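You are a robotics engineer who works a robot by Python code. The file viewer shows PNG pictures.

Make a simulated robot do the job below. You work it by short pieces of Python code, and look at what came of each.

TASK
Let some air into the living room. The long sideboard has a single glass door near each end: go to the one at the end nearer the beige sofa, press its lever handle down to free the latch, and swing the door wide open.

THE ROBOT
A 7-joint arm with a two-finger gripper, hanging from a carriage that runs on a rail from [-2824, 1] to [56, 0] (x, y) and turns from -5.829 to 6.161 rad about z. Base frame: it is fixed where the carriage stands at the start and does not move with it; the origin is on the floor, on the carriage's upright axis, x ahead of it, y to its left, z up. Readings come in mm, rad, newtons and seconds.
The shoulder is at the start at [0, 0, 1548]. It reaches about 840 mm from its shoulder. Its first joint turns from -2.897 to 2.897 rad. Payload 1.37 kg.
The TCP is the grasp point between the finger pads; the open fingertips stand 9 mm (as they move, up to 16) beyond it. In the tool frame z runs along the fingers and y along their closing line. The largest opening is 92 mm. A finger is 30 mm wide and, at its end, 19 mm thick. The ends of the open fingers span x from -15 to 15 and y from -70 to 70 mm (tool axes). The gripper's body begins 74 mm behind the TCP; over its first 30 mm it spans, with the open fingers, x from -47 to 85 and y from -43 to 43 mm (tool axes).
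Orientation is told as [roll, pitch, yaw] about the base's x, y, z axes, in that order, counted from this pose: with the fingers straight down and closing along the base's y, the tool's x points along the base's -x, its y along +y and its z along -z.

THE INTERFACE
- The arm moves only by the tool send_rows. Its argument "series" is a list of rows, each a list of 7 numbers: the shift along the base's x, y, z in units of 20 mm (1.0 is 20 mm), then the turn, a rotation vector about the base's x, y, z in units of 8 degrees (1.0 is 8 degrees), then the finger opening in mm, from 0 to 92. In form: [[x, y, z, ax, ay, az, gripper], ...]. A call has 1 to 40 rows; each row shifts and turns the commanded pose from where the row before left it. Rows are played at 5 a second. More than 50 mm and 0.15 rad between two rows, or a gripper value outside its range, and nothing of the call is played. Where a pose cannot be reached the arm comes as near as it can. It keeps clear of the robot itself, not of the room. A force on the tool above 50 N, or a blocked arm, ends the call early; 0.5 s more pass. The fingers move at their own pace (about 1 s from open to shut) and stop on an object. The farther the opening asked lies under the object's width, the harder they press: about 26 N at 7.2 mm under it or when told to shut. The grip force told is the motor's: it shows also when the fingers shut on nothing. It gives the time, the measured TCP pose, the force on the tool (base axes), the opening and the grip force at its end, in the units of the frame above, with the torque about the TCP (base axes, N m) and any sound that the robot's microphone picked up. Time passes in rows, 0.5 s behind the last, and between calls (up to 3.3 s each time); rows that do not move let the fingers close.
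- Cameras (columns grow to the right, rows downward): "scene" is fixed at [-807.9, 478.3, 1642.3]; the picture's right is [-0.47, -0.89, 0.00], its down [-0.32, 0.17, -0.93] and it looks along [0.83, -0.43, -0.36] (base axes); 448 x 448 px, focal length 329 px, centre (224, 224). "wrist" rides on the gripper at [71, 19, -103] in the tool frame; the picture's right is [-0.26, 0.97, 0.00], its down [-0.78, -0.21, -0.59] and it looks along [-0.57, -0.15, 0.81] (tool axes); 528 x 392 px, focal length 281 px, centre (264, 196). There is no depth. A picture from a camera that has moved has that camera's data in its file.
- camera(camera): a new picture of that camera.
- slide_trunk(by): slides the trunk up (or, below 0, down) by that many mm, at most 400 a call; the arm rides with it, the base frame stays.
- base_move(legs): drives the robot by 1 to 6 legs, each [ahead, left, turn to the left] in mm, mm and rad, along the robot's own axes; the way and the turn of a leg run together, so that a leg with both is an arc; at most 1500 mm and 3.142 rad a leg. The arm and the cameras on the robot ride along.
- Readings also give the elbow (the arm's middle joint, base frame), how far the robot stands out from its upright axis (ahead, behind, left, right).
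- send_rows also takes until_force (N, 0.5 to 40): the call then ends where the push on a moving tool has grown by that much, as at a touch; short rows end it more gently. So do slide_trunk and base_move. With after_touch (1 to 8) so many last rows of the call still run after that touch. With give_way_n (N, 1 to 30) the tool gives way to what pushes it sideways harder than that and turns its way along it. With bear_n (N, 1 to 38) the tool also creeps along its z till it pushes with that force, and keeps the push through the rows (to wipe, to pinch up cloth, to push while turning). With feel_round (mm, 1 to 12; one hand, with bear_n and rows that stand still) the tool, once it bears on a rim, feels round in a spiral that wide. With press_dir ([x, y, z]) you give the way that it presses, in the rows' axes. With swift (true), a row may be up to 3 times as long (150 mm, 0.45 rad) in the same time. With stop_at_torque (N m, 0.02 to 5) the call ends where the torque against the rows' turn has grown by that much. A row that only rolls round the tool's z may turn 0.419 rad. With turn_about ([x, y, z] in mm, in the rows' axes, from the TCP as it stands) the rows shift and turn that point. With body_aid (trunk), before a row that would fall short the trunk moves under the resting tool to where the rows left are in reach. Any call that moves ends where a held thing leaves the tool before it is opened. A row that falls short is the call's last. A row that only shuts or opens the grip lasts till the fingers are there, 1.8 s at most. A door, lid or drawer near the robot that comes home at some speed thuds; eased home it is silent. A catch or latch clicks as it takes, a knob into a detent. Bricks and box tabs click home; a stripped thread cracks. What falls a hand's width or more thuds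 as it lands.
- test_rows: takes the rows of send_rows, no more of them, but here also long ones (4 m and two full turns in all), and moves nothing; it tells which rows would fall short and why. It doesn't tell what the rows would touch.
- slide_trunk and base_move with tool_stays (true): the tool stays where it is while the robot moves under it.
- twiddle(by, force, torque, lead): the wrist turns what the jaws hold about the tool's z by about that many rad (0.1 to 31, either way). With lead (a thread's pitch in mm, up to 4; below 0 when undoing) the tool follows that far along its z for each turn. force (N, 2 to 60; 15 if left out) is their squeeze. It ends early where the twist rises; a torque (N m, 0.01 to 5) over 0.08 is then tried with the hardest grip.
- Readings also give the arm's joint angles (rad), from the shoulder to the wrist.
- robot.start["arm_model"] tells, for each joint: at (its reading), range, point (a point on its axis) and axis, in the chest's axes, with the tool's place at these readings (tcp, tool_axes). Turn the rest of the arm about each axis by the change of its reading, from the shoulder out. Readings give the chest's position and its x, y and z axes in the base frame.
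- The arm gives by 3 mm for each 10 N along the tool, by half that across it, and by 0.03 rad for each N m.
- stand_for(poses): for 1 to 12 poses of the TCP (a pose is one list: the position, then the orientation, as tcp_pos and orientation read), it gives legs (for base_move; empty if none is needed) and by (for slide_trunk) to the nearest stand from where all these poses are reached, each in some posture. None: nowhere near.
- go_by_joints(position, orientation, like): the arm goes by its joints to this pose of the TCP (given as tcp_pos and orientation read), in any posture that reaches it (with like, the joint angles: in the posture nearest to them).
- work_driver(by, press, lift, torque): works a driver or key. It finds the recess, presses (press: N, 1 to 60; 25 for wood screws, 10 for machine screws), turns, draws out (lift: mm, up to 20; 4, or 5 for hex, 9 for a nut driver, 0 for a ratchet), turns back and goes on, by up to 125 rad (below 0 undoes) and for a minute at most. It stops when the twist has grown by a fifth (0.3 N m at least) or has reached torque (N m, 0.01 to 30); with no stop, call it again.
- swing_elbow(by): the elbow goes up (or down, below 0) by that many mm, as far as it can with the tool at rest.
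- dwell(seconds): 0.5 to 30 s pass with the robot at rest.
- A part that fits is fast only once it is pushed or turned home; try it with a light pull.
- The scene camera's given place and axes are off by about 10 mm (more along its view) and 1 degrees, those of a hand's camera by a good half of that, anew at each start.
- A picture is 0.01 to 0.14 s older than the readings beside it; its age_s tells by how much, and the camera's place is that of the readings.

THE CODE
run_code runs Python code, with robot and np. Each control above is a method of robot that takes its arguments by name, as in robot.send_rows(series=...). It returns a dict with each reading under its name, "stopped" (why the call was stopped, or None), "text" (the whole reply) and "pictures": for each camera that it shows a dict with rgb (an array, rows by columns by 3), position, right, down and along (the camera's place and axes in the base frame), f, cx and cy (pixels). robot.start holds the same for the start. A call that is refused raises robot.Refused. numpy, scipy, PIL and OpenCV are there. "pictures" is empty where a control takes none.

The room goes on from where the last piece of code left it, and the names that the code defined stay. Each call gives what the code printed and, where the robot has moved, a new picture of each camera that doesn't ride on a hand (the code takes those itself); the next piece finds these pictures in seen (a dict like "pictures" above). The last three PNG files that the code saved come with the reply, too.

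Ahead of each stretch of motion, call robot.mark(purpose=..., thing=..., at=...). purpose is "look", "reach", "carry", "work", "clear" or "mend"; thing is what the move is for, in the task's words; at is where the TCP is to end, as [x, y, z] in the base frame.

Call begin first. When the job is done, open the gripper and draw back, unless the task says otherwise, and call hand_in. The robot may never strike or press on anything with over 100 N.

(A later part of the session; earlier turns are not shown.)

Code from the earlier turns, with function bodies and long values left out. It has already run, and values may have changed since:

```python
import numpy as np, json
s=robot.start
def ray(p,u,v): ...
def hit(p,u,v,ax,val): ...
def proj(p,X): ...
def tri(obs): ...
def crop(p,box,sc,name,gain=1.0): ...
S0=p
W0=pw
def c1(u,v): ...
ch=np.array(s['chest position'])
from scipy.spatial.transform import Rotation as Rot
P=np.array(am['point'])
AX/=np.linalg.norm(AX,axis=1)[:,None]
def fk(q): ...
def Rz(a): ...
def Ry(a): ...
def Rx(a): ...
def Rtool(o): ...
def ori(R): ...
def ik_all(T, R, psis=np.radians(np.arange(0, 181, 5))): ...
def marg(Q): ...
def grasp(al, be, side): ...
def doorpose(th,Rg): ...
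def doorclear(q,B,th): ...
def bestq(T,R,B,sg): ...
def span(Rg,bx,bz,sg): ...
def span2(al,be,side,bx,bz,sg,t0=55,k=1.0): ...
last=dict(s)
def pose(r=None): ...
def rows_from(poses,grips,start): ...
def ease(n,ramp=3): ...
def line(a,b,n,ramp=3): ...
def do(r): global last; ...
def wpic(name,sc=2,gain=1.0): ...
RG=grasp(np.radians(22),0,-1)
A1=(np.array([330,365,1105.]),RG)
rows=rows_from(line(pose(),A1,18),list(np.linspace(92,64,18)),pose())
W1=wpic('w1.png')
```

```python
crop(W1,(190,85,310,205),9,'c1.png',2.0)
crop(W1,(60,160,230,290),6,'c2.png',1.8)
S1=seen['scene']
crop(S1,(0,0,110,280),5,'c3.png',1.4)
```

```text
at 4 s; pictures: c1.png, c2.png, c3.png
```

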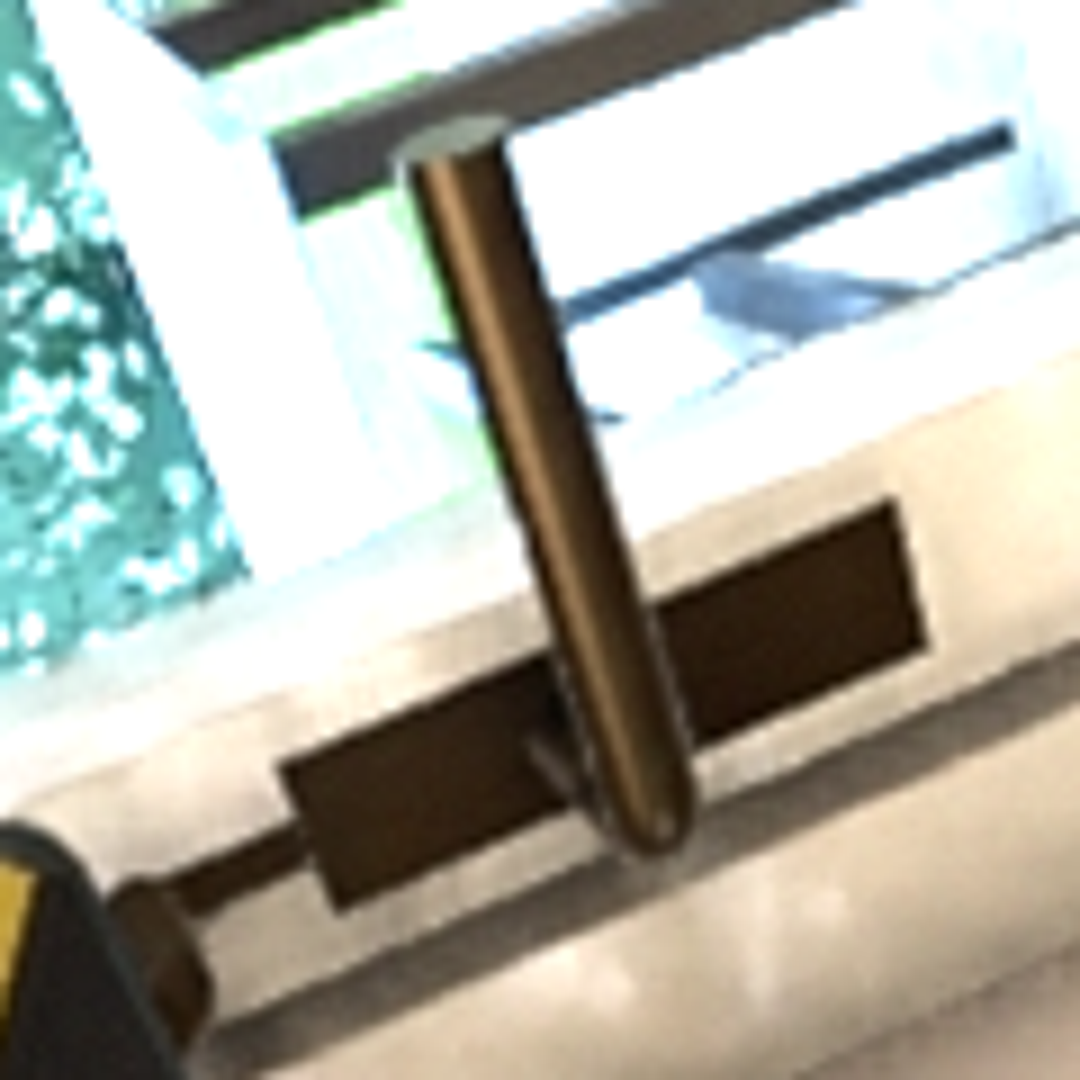

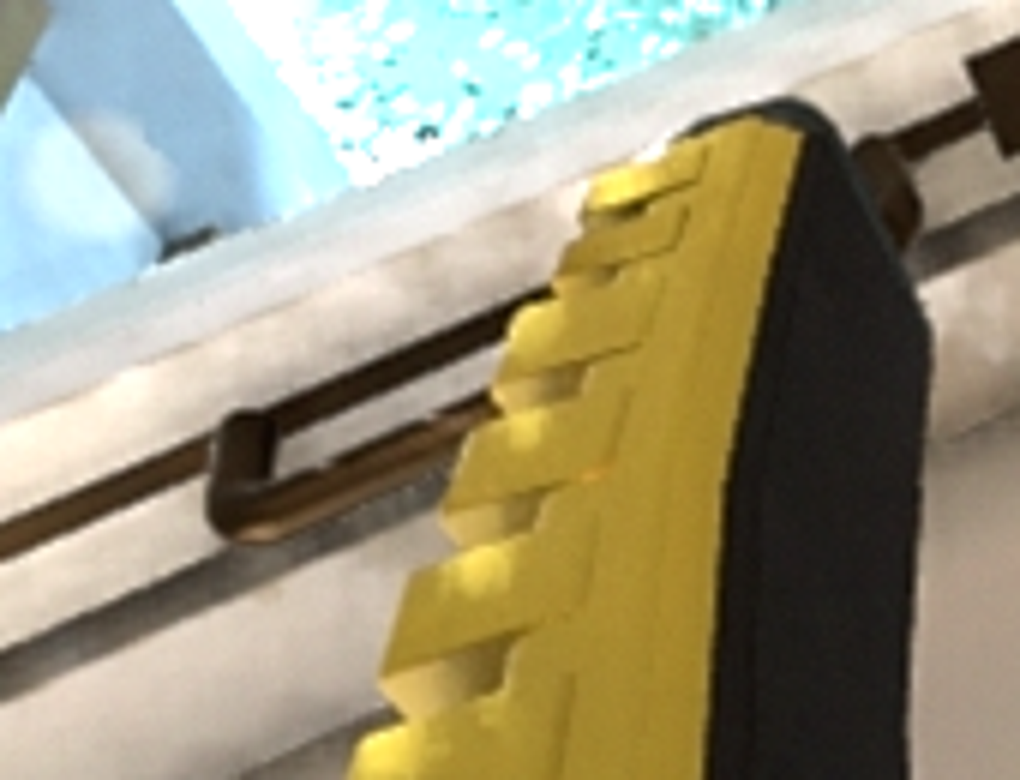

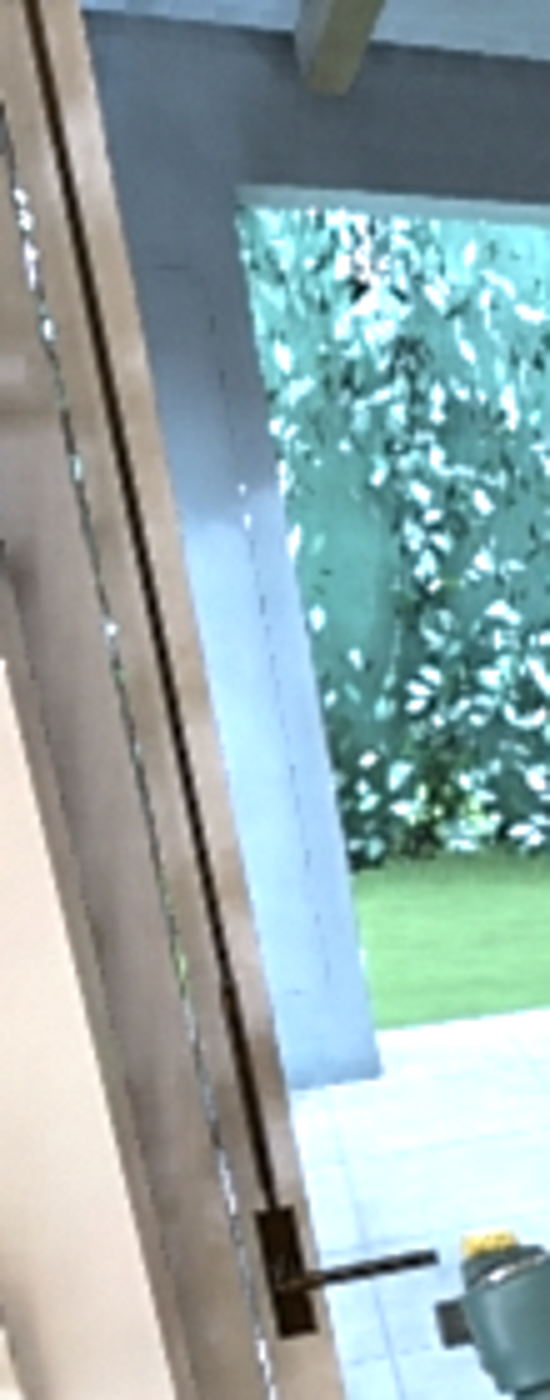

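```python
def k1(u,v): return 190+u/9,85+v/9
# scene corrected by a small rotation found from the fingertips
def rotcam(p,rv):
    q=dict(p);R=Rot.from_rotvec(rv).as_matrix()
    for k in ('right','down','along'):q[k]=R@p[k]
    return q
d1=ray(S0,378/3,913/3)[1];d2=ray(S0,392/3,904/3)[1]
SC=rotcam(S0,np.cross(d1,d2))
F={'tip':((453,140),(805,440)),'elbow':((648,812),(375,518)),'pTL':((338,913),(296,315)),'pTR':((275,768),(402,298)),'pBL':((930,648),(365,670)),'pBR':((893,495),(470,650))}
for n,(a,b) in F.items(): print(n,tri([(W1,*k1(*a)),(SC,*c1(*b))]))
for n,(u,v) in dict(doorL=(258,1297),doorR=(695,1115),frameR=(718,1116),revealR=(767,1172),frameL=(232,1320),curt=(820,1215)).items():
    print(n,hit(SC,u/3,v/3,2,0))
```

```text
tip (array([ 549.56,  385.32, 1051.01]), [array([-0.7, -0.1]), array([-0. ,  0.2])])
elbow (array([ 564.09,  499.69, 1047.98]), [array([1.1, 0.1]), array([ 0.1, -0.4])])
pTL (array([ 596.09,  511.  , 1099.3 ]), [array([-0.4, -0. ]), array([-0. ,  0.1])])
pTR (array([ 598.25,  482.95, 1098.92]), [array([0.1, 0.1]), array([ 0. , -0.1])])
pBL (array([595.39, 510.88, 985.04]), [array([0.1, 0. ]), array([ 0., -0.])])
pBR (array([598.61, 482.41, 983.66]), [array([ 0.4, -0. ]), array([ 0. , -0.1])])
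doorL [622.72 522.35   0.  ]
doorR [ 621.41 -359.66    0.  ]
frameR [ 595.68 -401.94    0.  ]
revealR [ 423.8  -414.03    0.  ]
frameL [599.23 567.06  -0.  ]
curt [ 292.12 -448.36    0.  ]
at 4 s; pictures: none, as the robot has not moved
```

```python
G=np.array([552,412,1048.])
robot.mark(purpose='reach',thing='lever handle of the glass door',at=G.tolist())
do(robot.slide_trunk(by=-220,tool_stays=True))
A2=(G-RG[:,2]*55,RG)
rows=rows_from(line(pose(),A2,9,2),64,pose())
t=robot.test_rows(series=rows);print(t['text'])
if last['stopped'] is None and 'every row' in t['text']:
    do(robot.send_rows(series=rows))
W2=wpic('w2.png',2,1.4)
```

```text
t: 8.2
tcp_pos: [330.1, 363.3, 1105.2]
orientation: [-1.184, 0.003, 1.573]
force: [0.2, -0.2, -0.6]
moment: [0.02, 0.01, -0.02]
width: 64.1
gripper_force: 1.8
joint angles: [-1.316, 0.162, 0.293, 1.538, -1.117, -1.511, -0.489]
elbow: [31.8, 121.0, 1051.4]
trunk travel left (down, up): [-367.0, 293.0]
robot x, y, heading: [-0.0, 0.9, -0.005]
stands out: [360.0, 94.0, 433.0, 130.0]
chest position: [-0.4, 1.2, 1330.3]
chest axes: [[1.0, 0.0, 0.0], [0.0, 1.0, 0.0], [0.0, 0.0, 1.0]]
every row is in reach
t: 10.4
tcp_pos: [500.1, 411.9, 1067.8]
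orientation: [-1.191, -0.004, 1.566]
force: [0.0, -0.3, 0.5]
moment: [0.0, 0.02, 0.02]
width: 64.1
gripper_force: 1.6
joint angles: [-1.009, 0.606, 0.106, 0.946, -1.087, -1.096, -0.314]
elbow: [119.2, 183.4, 1105.3]
joints allow a turn about the tool's z of: [3.316, -2.793]
trunk travel left (down, up): [-367.0, 293.0]
robot x, y, heading: [-0.0, 0.9, -0.005]
stands out: [532.0, 94.0, 479.0, 130.0]
chest position: [-0.3, 1.2, 1330.4]
chest axes: [[1.0, 0.0, 0.0001], [0.0, 1.0, 0.0], [-0.0001, 0.0, 1.0]]
at 10 s; pictures: scene, w2.png
```

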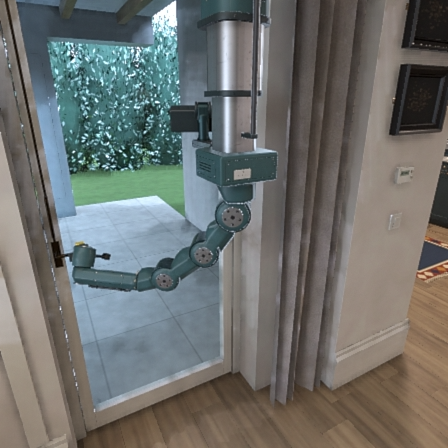

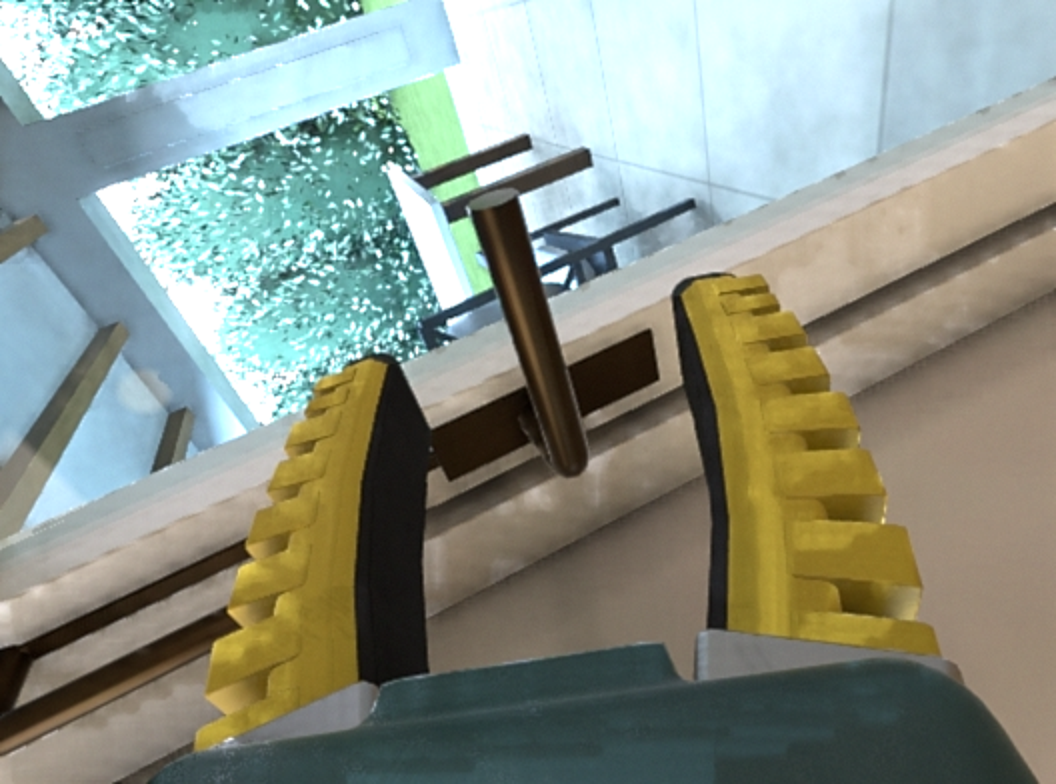

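```python
F2={'tip':(493,200),'elbow':(569,458),'pTL':(448,481),'pBL':(659,379),'pBR':(651,328)}
for n,(u,v) in F2.items():
    a,b=F[n]
    print(n,tri([(W1,*k1(*a)),(W2,u/2,v/2)]),tri([(W1,*k1(*a)),(W2,u/2,v/2),(SC,*c1(*b))])[0], tri([(W2,u/2,v/2),(SC,*c1(*b))])[0])
crop(W2,(200,80,350,250),7,'c1.png',2.2)
print(W1['position'],W2['position'],proj(W2,last['tcp_pos'])*2)
```

```text
tip (array([ 561.92,  388.71, 1047.63]), [array([-0.3, -0.4]), array([0.5, 0.9])]) [ 550.4   385.24 1050.68] [ 551.39  384.98 1050.64]
elbow (array([ 573.89,  504.81, 1046.95]), [array([ 0.2, -0.1]), array([-0.4,  0.2])]) [ 566.85  499.96 1047.47] [ 567.6   499.93 1046.5 ]
pTL (array([ 616.71,  523.  , 1098.1 ]), [array([-0.5, -0. ]), array([0.8, 0.1])]) [ 600.5   511.39 1098.26] [ 602.2   510.73 1097.8 ]
pBL (array([620.27, 525.33, 975.52]), [array([ 0.1, -0.1]), array([-0.2,  0.2])]) [600.75 511.58 983.5 ] [602.69 511.1  982.82]
pBR (array([617.53, 491.45, 976.7 ]), [array([ 0.2, -0.3]), array([-0.3,  0.5])]) [602.86 482.83 982.44] [604.54 482.58 981.55]
[ 225.2  293.2 1124.6] [ 397.2  341.6 1087.9] [528.47 386.84]
at 10 s; pictures: c1.png
```

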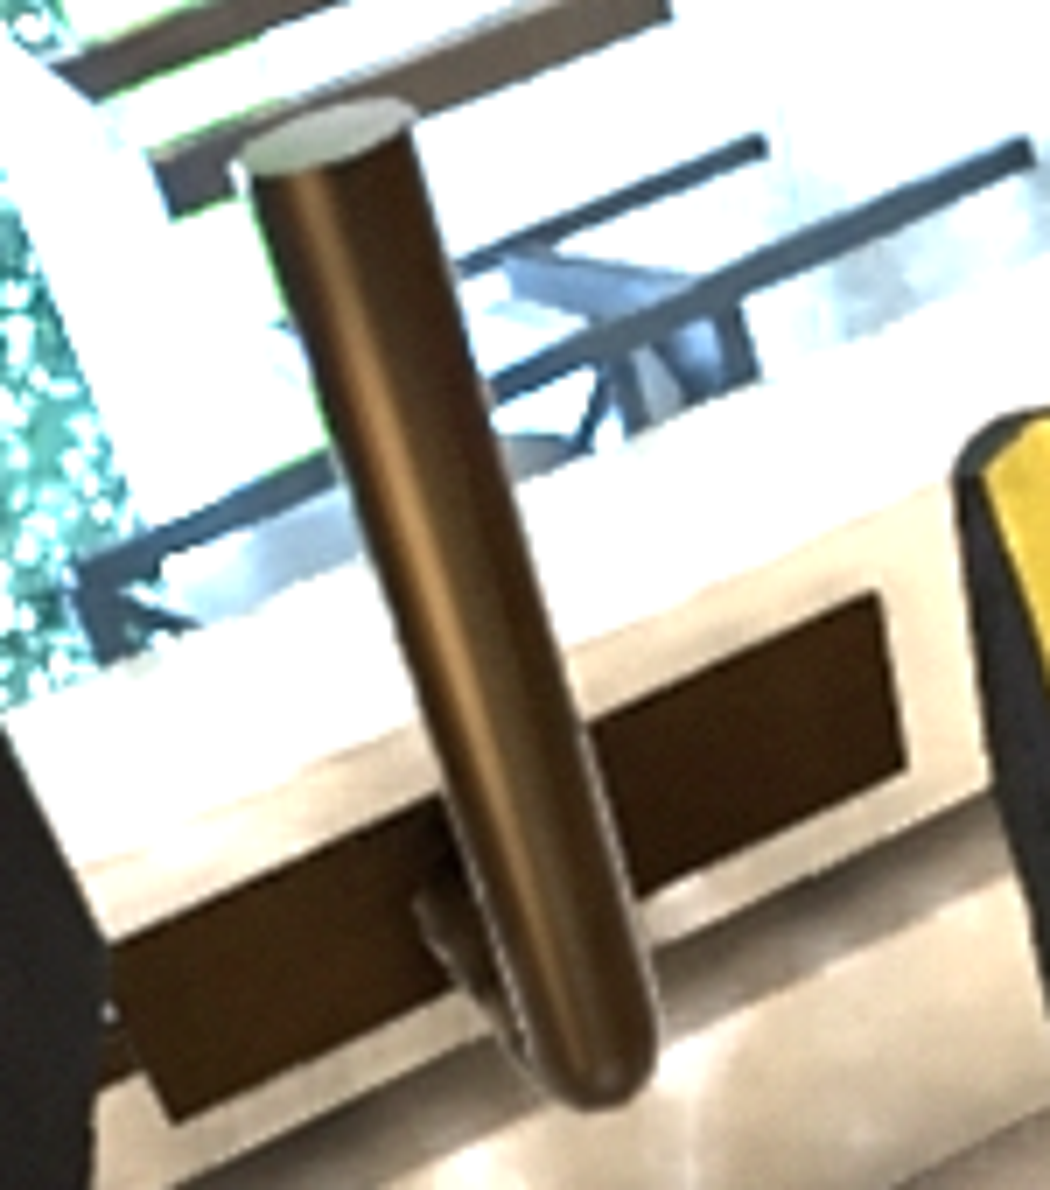

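```python
from scipy.optimize import least_squares
def corr(p,e):
    M=np.stack([p['right'],p['down'],p['along']],1);M2=M@Rot.from_rotvec(e[:3]).as_matrix()
    q=dict(p);q['right'],q['down'],q['along']=M2.T;q['position']=p['position']+M@e[3:6];return q
def k2(u,v): return 200+u/7,80+v/7
F2={'tip':k2(328,136),'elbow':k2(591,1042),'pTL':k2(175,1127),'pBL':k2(910,768),'pBR':k2(880,588)}
def unpack(x):
    lx,ly,lz,ty,px,pw_,pt,pb,dx,dl,dr,rx,ry,fx=x[12:26]
    return dict(tip=[lx,ty,lz],elbow=[lx,ly,lz],pTL=[px,ly+pw_,pt],pTR=[px+3,ly-pw_,pt],pBL=[px,ly+pw_,pb],pBR=[px+3,ly-pw_,pb],doorL=[dx,dl,8],doorR=[dx,dr,8],rev=[rx,ry,0],fr=[fx,ry,0])
def resid(x):
    w0,w1,w2=[corr(p,x[:6]) for p in (W0,W1,W2)];sc=corr(S0,x[6:12]);X=unpack(x);r=[]
    w1=corr(w1,np.r_[x[26:29],0,0,0])
    for n,(a,b) in F.items():
        r+=list((proj(w1,X[n])-k1(*a))/0.6)+list((proj(sc,X[n])-c1(*b))/0.6)
        if n in F2:r+=list((proj(w2,X[n])-F2[n])/0.6)
    for n,a,b in [('doorL',(258,1297),(684,250)),('doorR',(695,1115),(292,346)),('rev',(767,1172),(222,273)),('fr',(718,1116),(272,342))]:
        r+=list((proj(sc,X[n])-np.array(a)/3)/1.2)+list((proj(w0,X[n])-np.array(b)/2)/1.2)
    r+=list((proj(sc,[185.6,314.9,993])-np.array([378,914])/3)/1.2)
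    for i,uv in [(1,(711,417)),(2,(704,587)),(3,(639,732))]:
        r+=list((proj(sc,P[i]+ch-AX[1]*x[29])-np.array(uv)/3)/1.0)
    # far table legs seen in both wrist pictures
    for j,(a,b) in enumerate([((523,143),(529,142)),((579,158),(590,157))]):
        Xf=[x[30+2*j],x[31+2*j],0]
        r+=list((proj(w1,Xf)-np.array(a)/2)/0.7)+list((proj(w2,Xf)-np.array(b)/2)/0.7)
    r+=list(x[:3]/0.009)+list(x[3:6]/4)+list(x[6:9]/0.015)+list(x[9:12]/10)+list(x[26:29]/0.002)
    return np.array(r)
x0=np.r_[np.zeros(12),560,497,1048,385,600,14,1099,983,615,523,-360,422,-412,597,0,0,0,50,5000,2000,4000,2000]
sol=least_squares(resid,x0,x_scale='jac');J=sol.jac;sd=np.sqrt(np.diag(np.linalg.inv(J.T@J)))
np.set_printoptions(precision=3)
print(sol.cost,sol.x[:12],sol.x[26:29]);print(np.c_[sol.x[12:26],sd[12:26]]);print(np.round(sol.fun,1))
EW,ES=sol.x[:6],sol.x[6:12]
```

```text
13.067972463400574 [ 0.006  0.007 -0.004 -1.141 -1.829 -1.365  0.004  0.005  0.001 10.733
 -5.411 -2.455] [ 0.001 -0.002 -0.   ]
[[ 572.265    4.23 ]
 [ 499.838    3.082]
 [1044.562    2.845]
 [ 387.571    2.758]
 [ 610.531    4.423]
 [  14.881    0.369]
 [1095.665    2.722]
 [ 976.815    3.164]
 [ 612.1      5.8  ]
 [ 530.507    5.016]
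 [-349.225    6.992]
 [ 417.11     6.71 ]
 [-401.717    6.207]
 [ 596.806    7.55 ]]
[-1.   0.  -1.1 -0.3 -0.9  0.2  1.2  0.3  1.2 -0.3  1.3 -0.5 -0.6 -0.4
 -0.6  0.3 -0.1 -0.7 -0.3 -1.2  0.1 -0.4  0.3  0.2 -0.1  0.9  1.3  0.5
 -0.2  0.6  0.2  0.1 -0.8  0.7 -0.1  0.  -0.1  0.1  0.1 -0.1  0.1 -0.1
 -0.4  0.8  1.2 -0.4  0.6 -0.6 -1.2  0.6  0.1 -0.6  0.2  0.4  0.3 -0.1
  0.2 -0.3 -0.3 -0.1  0.3  0.1 -0.1  0.1  0.1 -0.1  0.7  0.8 -0.5 -0.3
 -0.5 -0.3  0.3  0.4  0.   1.1 -0.5 -0.2  0.5 -1.  -0.1]
at 10 s; pictures: none, as the robot has not moved
```

```python
np.set_printoptions(precision=2)
G=np.array([571,413,1045.])
robot.mark(purpose='reach',thing='lever handle of the glass door',at=G.tolist())
rows=rows_from(line(pose(),(G,RG),6,2),list(np.linspace(62,40,6)),pose())
do(robot.send_rows(series=rows))
W3=wpic('w3.png',2,1.6)
X=unpack(sol.x)
print({n:proj(corr(W3,EW),X[n])*2 for n in F},proj(corr(W3,EW),last['tcp_pos'])*2)
```

```text
t: 12.0
tcp_pos: [569.4, 413.0, 1045.8]
orientation: [-1.183, 0.001, 1.575]
force: [-0.4, -0.7, 0.5]
moment: [-0.02, 0.05, 0.01]
width: 40.6
gripper_force: 2.7
joint angles: [-0.888, 0.876, -0.042, 0.592, -1.187, -0.883, -0.134]
elbow: [160.1, 198.6, 1151.5]
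joints allow a turn about the tool's z of: [3.142, -2.967]
trunk travel left (down, up): [-367.0, 293.0]
robot x, y, heading: [-0.0, 0.9, -0.005]
stands out: [599.0, 94.0, 467.0, 130.0]
chest position: [-0.3, 1.2, 1330.4]
chest axes: [[1.0, 0.0, 0.0001], [0.0, 1.0, 0.0], [-0.0001, 0.0, 1.0]]
{'tip': array([497.4 , 293.12]), 'elbow': array([597.68, 603.44]), 'pTL': array([437.6 , 612.89]), 'pTR': array([405.96, 558.32]), 'pBL': array([704.9 , 473.28]), 'pBR': array([694.21, 414.45])} [528.54 398.18]
at 12 s; pictures: scene, w3.png
```

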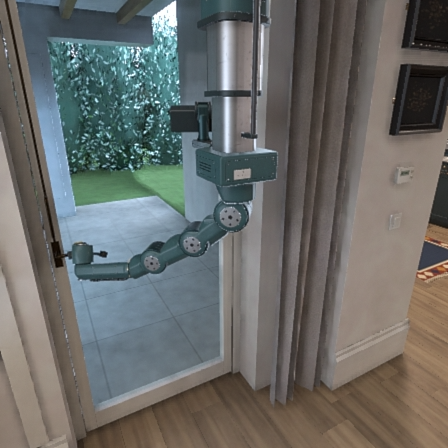

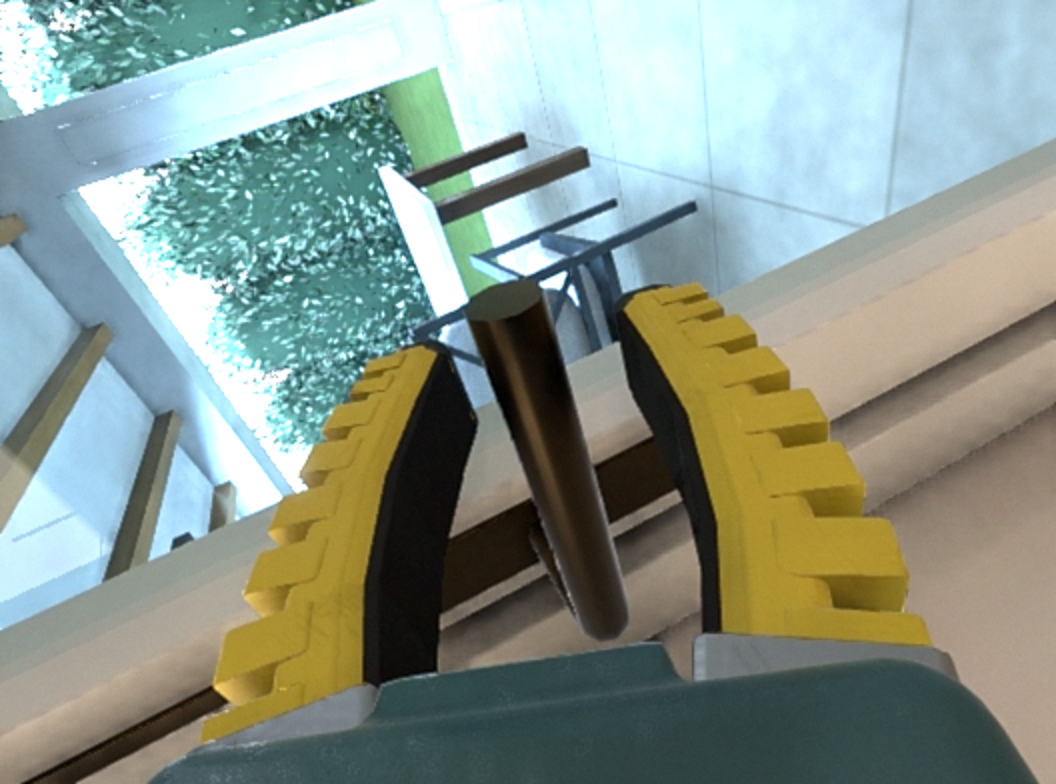

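```python
for n,uv in dict(tip=(505,300),elbow=(603,616)).items():
    print(n,tri([(corr(W1,EW),*k1(*F[n][0])),(corr(W2,EW),*F2[n]),(corr(W3,EW),uv[0]/2,uv[1]/2)]))
PIV=np.array([571,500,1044.5])
G2=np.array([570,413,1044.5])+RG[:,2]*7
def press(ph,base): 
    return PIV+Rx(ph)@(base[0]-PIV),Rx(ph)@base[1]
ps=line(pose(),(G2,RG),2,0)+[press(np.radians(a),(G2,RG)) for a in range(5,61,5)]
print(robot.test_rows(series=rows_from(ps,0,pose()))['text'])
for a in (0,20,30,40,50,60): print(a,bestq(*press(np.radians(a),(G2,RG)),np.array(last['chest position']),-1))
```

```text
tip (array([ 564.73,  385.95, 1045.43]), [array([-0.4, -0.2]), array([1.2, 0.3]), array([-0.7,  0. ])])
elbow (array([ 565.19,  494.89, 1046.41]), [array([-0.1, -0.4]), array([1.1, 1.1]), array([-1.3, -0.5])])
would fall short: row 12, 13, 14 (row 12: the arm is stretched; short by 3.0 mm and 0.017 rad; the last pose is in reach with the trunk moved by -150.0 mm; with body_aid the robot looks for a place from which the rows are in reach)
0 [-0.87  0.81  0.26  0.24 -1.29 -0.83  0.01]
20 [-0.84  0.77  0.09  0.45 -1.32 -0.67  0.35]
30 [-0.81  0.75  0.14  0.32 -1.5  -0.58  0.69]
40 [-0.78  0.82  0.06  0.26 -1.76 -0.51  1.11]
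50 None
60 None
at 12 s; pictures: scene
```

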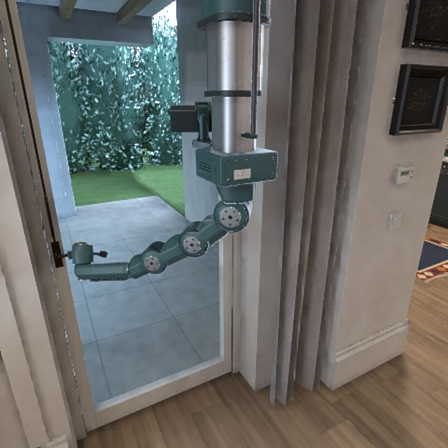

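```python
PIV=np.array([565,496,1046.])
G2=np.array([565,413,1046.])+RG[:,2]*5.5
do(robot.send_rows(series=rows_from([(G2,pose()[1])],0,pose())+[[0,0,0,0,0,0,0]]))
GR=pose()
if 8<last['width']<22 and np.linalg.norm(last['force'])<15:
    ps=[press(np.radians(a),GR) for a in np.linspace(3,42,14)]
    robot.mark(purpose='work',thing='lever handle of the glass door',at=ps[-1][0].tolist())
    do(robot.send_rows(series=rows_from(ps,0,GR),until_force=22))
    print('turned',np.degrees(Rot.from_matrix(pose()[1]@GR[1].T).as_rotvec()))
W4=wpic('w4.png',2,1.4)
```

```text
t: 12.9
tcp_pos: [572.9, 415.0, 1045.1]
orientation: [-1.183, -0.001, 1.575]
force: [3.2, 0.2, 0.7]
moment: [0.0, 0.02, 0.01]
width: 0.1
gripper_force: 20.8
joint angles: [-0.887, 0.888, -0.051, 0.574, -1.196, -0.876, -0.119]
elbow: [165.8, 201.8, 1155.0]
joints allow a turn about the tool's z of: [3.142, -2.967]
trunk travel left (down, up): [-367.0, 293.0]
robot x, y, heading: [-0.0, 0.9, -0.005]
stands out: [590.0, 94.0, 466.0, 130.0]
chest position: [-0.0, 1.3, 1330.5]
chest axes: [[1.0, -0.0001, 0.0004], [0.0001, 1.0, 0.0001], [-0.0004, -0.0001, 1.0]]
at 13 s; pictures: scene, w4.png
```

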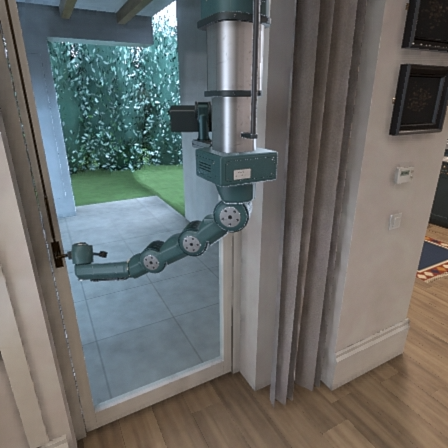

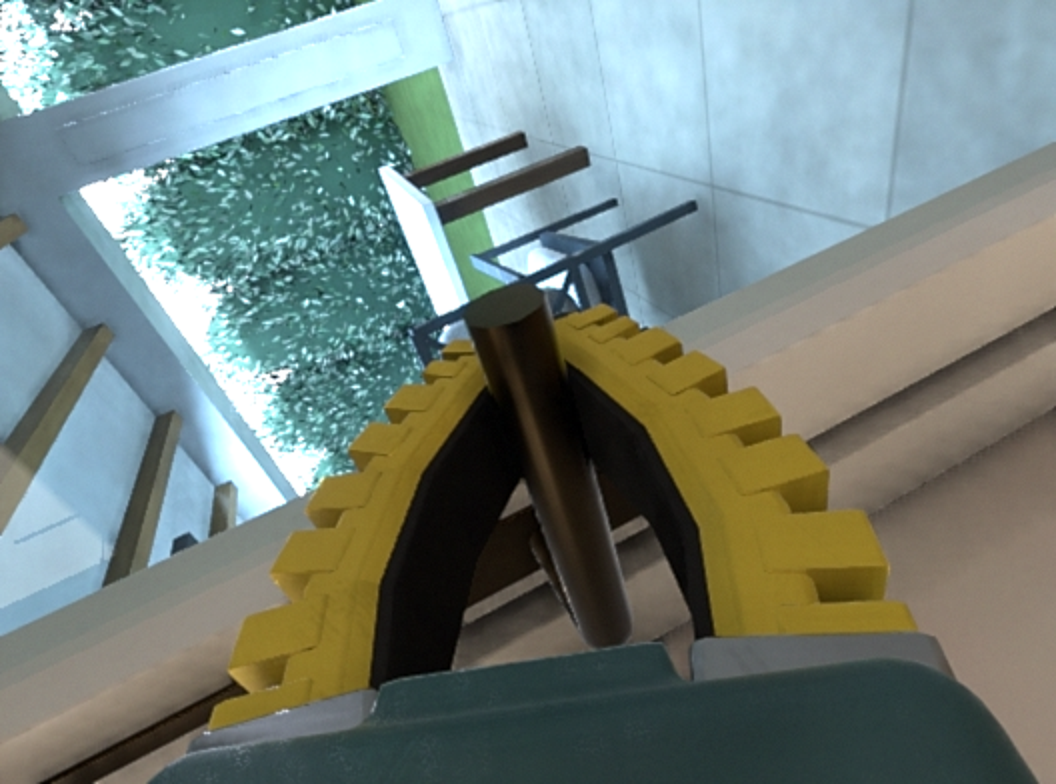

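```python
ps=[press(np.radians(a),GR) for a in np.linspace(3,42,14)]
robot.mark(purpose='work',thing='lever handle of the glass door',at=ps[-1][0].tolist())
do(robot.send_rows(series=rows_from(ps,0,GR),until_force=20))
print('turned',np.degrees(Rot.from_matrix(pose()[1]@GR[1].T).as_rotvec()))
W5=wpic('w5.png',2,1.4)
```

```text
t: 15.9
tcp_pos: [573.9, 431.0, 995.1]
orientation: [-1.188, -0.666, 1.572]
force: [1.3, -0.5, 0.7]
moment: [-0.01, 0.09, 0.07]
width: 0.1
gripper_force: 16.9
joint angles: [-0.808, 0.853, -0.175, 0.569, -1.527, -0.536, 0.836]
elbow: [170.4, 175.9, 1127.9]
joints allow a turn about the tool's z of: [2.094, -4.014]
trunk travel left (down, up): [-369.0, 291.0]
robot x, y, heading: [-0.0, 0.9, -0.005]
stands out: [590.0, 94.0, 458.0, 130.0]
chest position: [-0.3, 1.1, 1330.4]
chest axes: [[1.0, 0.0, 0.0002], [0.0, 1.0, -0.0001], [-0.0002, 0.0001, 1.0]]
stopped in row 13: the held thing left the tool; the commanded pose is now the measured one
turned [38.1  -0.17 -0.26]
at 16 s; pictures: scene, w5.png
```

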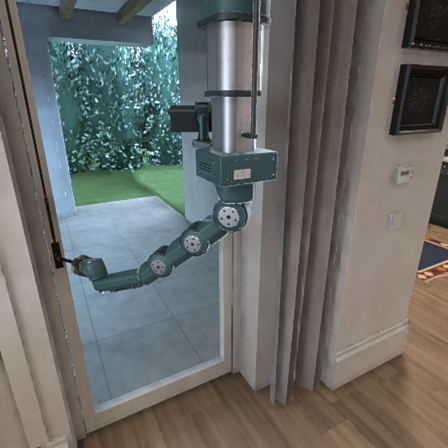

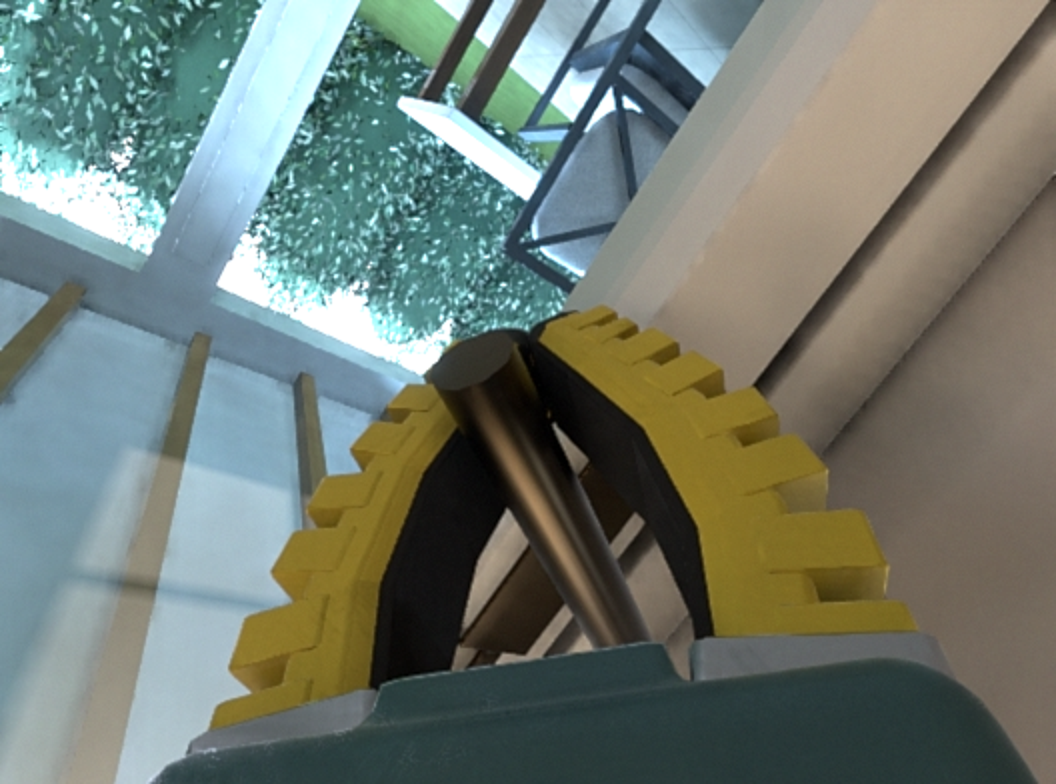

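```python
w5=corr(W5,EW);w4=corr(W4,EW)
print('before',hit(w4,503/2,306/2,0,565))
for x in (550,555,560,565):
    t=hit(w5,473/2,361/2,0,x);d=t-PIV
    print(x,t,np.hypot(d[1],d[2]),np.degrees(np.arctan2(-d[2],-d[1])),hit(w5,620/2,640/2,0,x))
crop(seen['scene'],(30,220,130,300),10,'c1.png',1.5)
print(robot.dwell(seconds=0.5)['text'])
```

```text
before [ 565.    385.47 1045.83]
550 [550.   401.14 986.03] 112.22467967939559 32.30113641559844 [ 550.    482.19 1036.76]
555 [555.   403.77 987.34] 109.30220129886779 32.455087012841325 [ 555.    489.89 1041.25]
560 [560.   406.4  988.66] 106.3805553986282 32.61749506517932 [ 560.    497.59 1045.74]
565 [565.   409.02 989.97] 103.45981250500186 32.78907434760762 [ 565.    505.28 1050.23]
t: 16.4
tcp_pos: [574.1, 431.2, 994.8]
orientation: [-1.187, -0.665, 1.575]
force: [-0.4, -1.8, 1.9]
mean force: [1.26, -1.18, 2.28]
moment: [-0.04, 0.07, 0.06]
width: 0.1
gripper_force: 15.9
joint angles: [-0.808, 0.853, -0.175, 0.569, -1.525, -0.532, 0.833]
elbow: [169.0, 174.0, 1127.3]
trunk travel left (down, up): [-369.0, 291.0]
robot x, y, heading: [-0.0, 0.9, -0.005]
stands out: [591.0, 94.0, 457.0, 130.0]
chest position: [-0.2, 1.2, 1330.4]
chest axes: [[1.0, 0.0, 0.0003], [0.0, 1.0, -0.0001], [-0.0003, 0.0001, 1.0]]
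at 17 s; pictures: scene, c1.png
```

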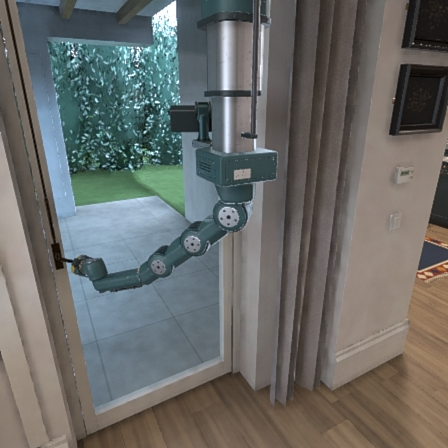

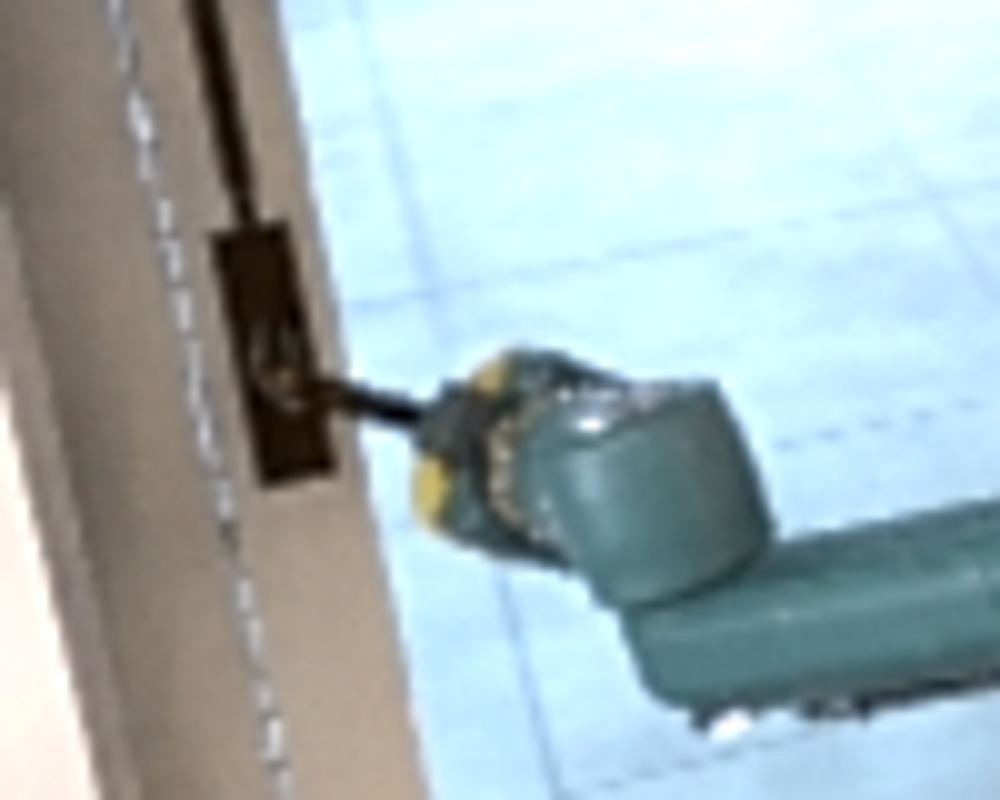

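```python
H=np.array([612,-355,0.])
def swing(th,b): return H+Rz(th)@(b[0]-H),Rz(th)@b[1]
PR=pose()
ps=[swing(np.radians(a),PR) for a in np.linspace(0.4,4,10)]
robot.mark(purpose='work',thing='glass door',at=ps[-1][0].tolist())
do(robot.send_rows(series=rows_from(ps,0,PR),until_force=14))
W6=wpic('w6.png',2,1.4)
```

```text
t: 19.1
tcp_pos: [518.2, 426.4, 993.8]
orientation: [-1.185, -0.663, 1.64]
force: [-0.1, -1.1, 1.6]
moment: [-0.04, 0.06, 0.01]
width: 0.1
gripper_force: 15.8
joint angles: [-0.895, 0.546, -0.044, 0.939, -1.223, -0.592, 0.482]
elbow: [117.0, 145.4, 1077.0]
joints allow a turn about the tool's z of: [2.443, -4.014]
trunk travel left (down, up): [-369.0, 291.0]
robot x, y, heading: [-0.0, 0.9, -0.005]
stands out: [536.0, 94.0, 450.0, 130.0]
chest position: [-0.3, 1.1, 1330.4]
chest axes: [[1.0, 0.0, 0.0001], [0.0, 1.0, -0.0001], [-0.0001, 0.0001, 1.0]]
at 19 s; pictures: scene, w6.png
```

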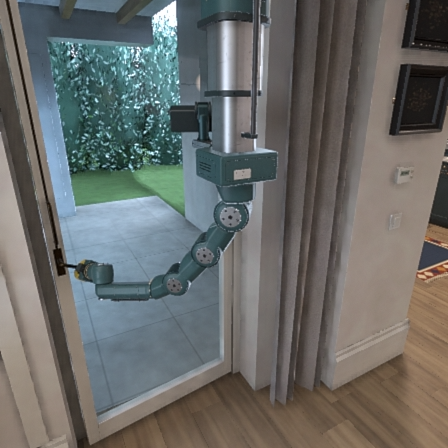

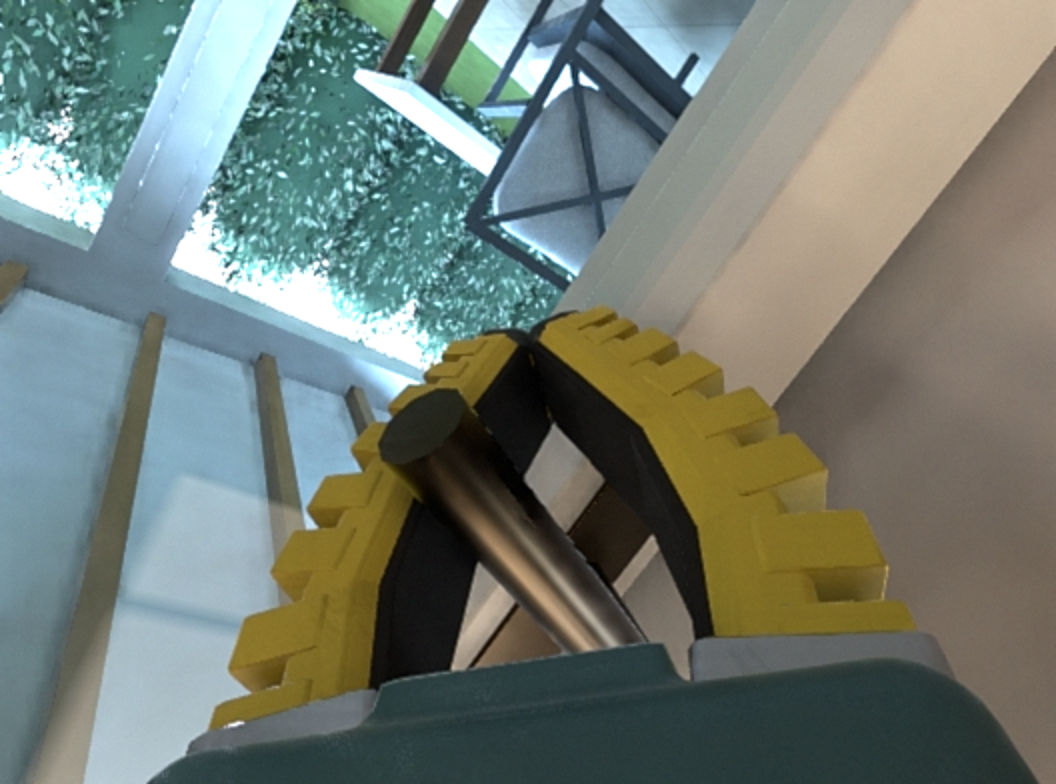

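```python
LV=np.array([565,425,1046.])
def hold(th,al,be,ph=0,lv=None):
    R=grasp(np.radians(al),np.radians(be),-1)
    return swing(np.radians(th),press(np.radians(ph),((LV if lv is None else lv)+R[:,2]*(8+15*np.tan(np.radians(abs(be)))),R)))
for thd in (80,85,88):
  for be in (20,30,35):
    best=[]
    for al in (10,20,30,40):
      for bx in range(-680,-499,30):
        for bz in (1260,1330,1400):
          B=np.array([bx,0,bz]);q=bestq(*hold(thd,al,be),B,-1)
          if q is None: continue
          c=doorclear(q,B,np.radians(thd))
          if c>85:best.append((round(float(marg(q)),2),int(c),al,bx,bz))
    best.sort(reverse=True);print(thd,be,best[:2],[b for b in best if b[-1]==1330][:3])
for thd in (28,30,32,34,36):
    print(thd,[(bx,bestq(*hold(thd,30,10),np.array([bx,0,1330]),-1) is not None) for bx in (0,-480,-520,-560,-600)], bestq(*hold(thd,30,10),np.array([0,0,1330]),-1), (np.array([0,0,0])-H)@Rz(np.radians(thd))[:,0])
```

```text
80 20 [(0.25, 121, 30, -620, 1400), (0.23, 106, 40, -620, 1400)] [(0.16, 143, 20, -650, 1330), (0.15, 128, 30, -650, 1330), (0.14, 134, 30, -680, 1330)]
80 30 [(0.27, 139, 30, -680, 1400), (0.26, 147, 20, -650, 1400)] [(0.15, 101, 40, -560, 1330), (0.14, 154, 20, -680, 1330), (0.13, 138, 30, -680, 1330)]
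80 35 [(0.28, 91, 40, -500, 1400), (0.26, 104, 30, -500, 1400)] [(0.15, 106, 40, -560, 1330), (0.13, 121, 40, -680, 1330), (0.13, 119, 30, -560, 1330)]
85 20 [(0.05, 86, 30, -590, 1260)] []
85 30 [(0.36, 91, 40, -620, 1400), (0.28, 85, 40, -590, 1400)] [(0.26, 91, 40, -620, 1330), (0.25, 96, 40, -650, 1330), (0.22, 104, 30, -620, 1330)]
85 35 [(0.34, 94, 40, -620, 1400), (0.34, 89, 40, -590, 1400)] [(0.3, 104, 40, -680, 1330), (0.29, 115, 30, -650, 1330), (0.25, 100, 40, -650, 1330)]
88 20 [] []
88 30 [] []
88 35 [(0.14, 90, 30, -590, 1260), (0.08, 92, 20, -560, 1260)] []
28 [(0, True), (-480, True), (-520, False), (-560, False), (-600, False)] [-1.59 -0.62  0.86  1.59 -1.   -1.48 -0.46] -373.7015220406721
30 [(0, True), (-480, True), (-520, True), (-560, False), (-600, False)] [-1.68 -0.68  0.82  1.69 -1.02 -1.52 -0.43] -352.50754711607647
32 [(0, True), (-480, True), (-520, True), (-560, False), (-600, False)] [-1.78 -0.72  0.76  1.79 -1.04 -1.57 -0.4 ] -330.884096044945
34 [(0, True), (-480, True), (-520, True), (-560, True), (-600, False)] [-1.89 -0.75  0.69  1.9  -1.06 -1.64 -0.36] -308.8575136715703
36 [(0, True), (-480, True), (-520, True), (-560, True), (-600, True)] [-2.03 -0.76  0.59  2.   -1.08 -1.72 -0.32] -286.4546359936399
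at 19 s; pictures: none, as the robot has not moved
```

```python
sc=corr(S0,ES);sc2=dict(sc);sc2['position']=sc['position']+[0,0,216.2]
for a,b in [((166,31),(170,106)),((167,60),(172,131)),((194,96),(197,176)),((282,96),(275,179)),((220,97),(221,187))]:
    print(tri([(sc,*a),(sc2,*b)]))
def prof(n,up,dn):
    w=np.array([min(1,(i+1)/(up+1),(n-i)/(dn+1)) for i in range(n)]);return np.cumsum(w)/w.sum()
def sm(x): x=np.clip(x,0,1);return x*x*(3-2*x)
TH1=37
def path1(th):
    k=sm((th-4)/(TH1-4))
    return hold(th,22+8*k,6*k,38.1*(1-sm((th-4.5)/11)),np.array([565,415+12*sm((th-8)/20),1047.]))
ps=[path1(4+(TH1-4)*k) for k in prof(38,6,15)]
rows=rows_from(ps,0,pose());print(np.array(rows[:2]),np.abs(np.array(rows)).max(0))
print(robot.test_rows(series=rows)['text'])
for bx in (0,-560,-590,-620): print(bx,bestq(*ps[-1],np.array([bx,0,1330]),-1))
```

```text
(array([ 287.74,   84.17, 1841.78]), [array([ 0., -0.]), array([ 0., -0.])])
(array([ 288.76,   83.56, 1762.04]), [array([ 0.6, -0. ]), array([-0.6,  0. ])])
(array([  55.34,   95.93, 1654.91]), [array([ 0.4, -0. ]), array([-0.3,  0. ])])
(array([ -83.67,  -84.35, 1655.  ]), [array([-1.1, -0. ]), array([1. , 0.1])])
(array([ -79.78,   87.93, 1651.99]), [array([ 0.4, -0. ]), array([-0.4, -0. ])])
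[[-0.15  0.11  0.03  0.01 -0.01  0.02  0.  ]
 [-0.23 -0.03 -0.   -0.    0.    0.04  0.  ]] [0.78 0.41 0.41 0.77 0.1  0.15 0.  ]
every row is in reach
0 [-2.12 -0.79  0.5   2.12 -1.07 -1.72 -0.28]
-560 [-0.4   0.5   0.56  0.69  0.17 -0.71 -1.82]
-590 [-0.38  0.7   0.42  0.53  0.22 -0.62 -1.88]
-620 [-0.36  1.09 -0.07  0.56  0.28 -0.54 -1.96]
at 19 s; pictures: scene
```

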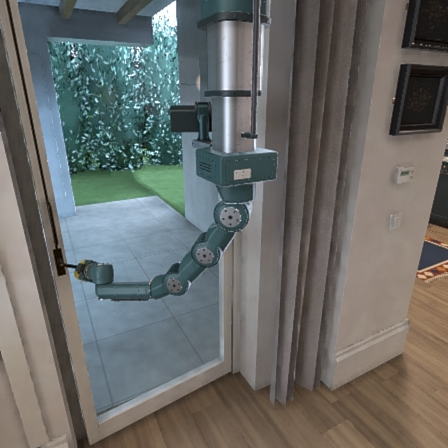

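```python
TH1=23
def path1(th):
    k=sm((th-4)/(TH1-4))
    return hold(th,22+3*k,0,38.1*(1-sm((th-4.5)/10)),np.array([565,414+12*sm((th-8)/13),1047.]))
ps=[path1(4+(TH1-4)*k) for k in prof(27,4,13)]
rows=rows_from(ps,0,pose());print(np.abs(np.array(rows)).max(0))
t=robot.test_rows(series=rows)['text'];print(t)
if 'every row' in t:
    robot.mark(purpose='work',thing='glass door',at=ps[-1][0].tolist())
    do(robot.send_rows(series=rows))
W7=wpic('w7.png',2,1.4)
```

```text
[0.68 0.31 0.4  0.72 0.1  0.14 0.  ]
every row is in reach
t: 25.0
tcp_pos: [269.3, 348.9, 1043.7]
orientation: [-1.139, -0.005, 1.975]
force: [0.4, 1.0, 0.4]
moment: [0.02, 0.02, -0.01]
width: 0.1
gripper_force: 15.1
joint angles: [-1.396, -0.257, 0.346, 1.822, -0.934, -1.236, -0.579]
elbow: [2.9, 8.9, 1025.6]
joints allow a turn about the tool's z of: [3.491, -2.443]
trunk travel left (down, up): [-369.0, 291.0]
robot x, y, heading: [-0.0, 0.9, -0.005]
stands out: [311.0, 94.0, 369.0, 130.0]
chest position: [-0.4, 1.2, 1330.4]
chest axes: [[1.0, 0.0, 0.0], [0.0, 1.0, 0.0], [0.0, 0.0, 1.0]]
at 25 s; pictures: scene, w7.png
```

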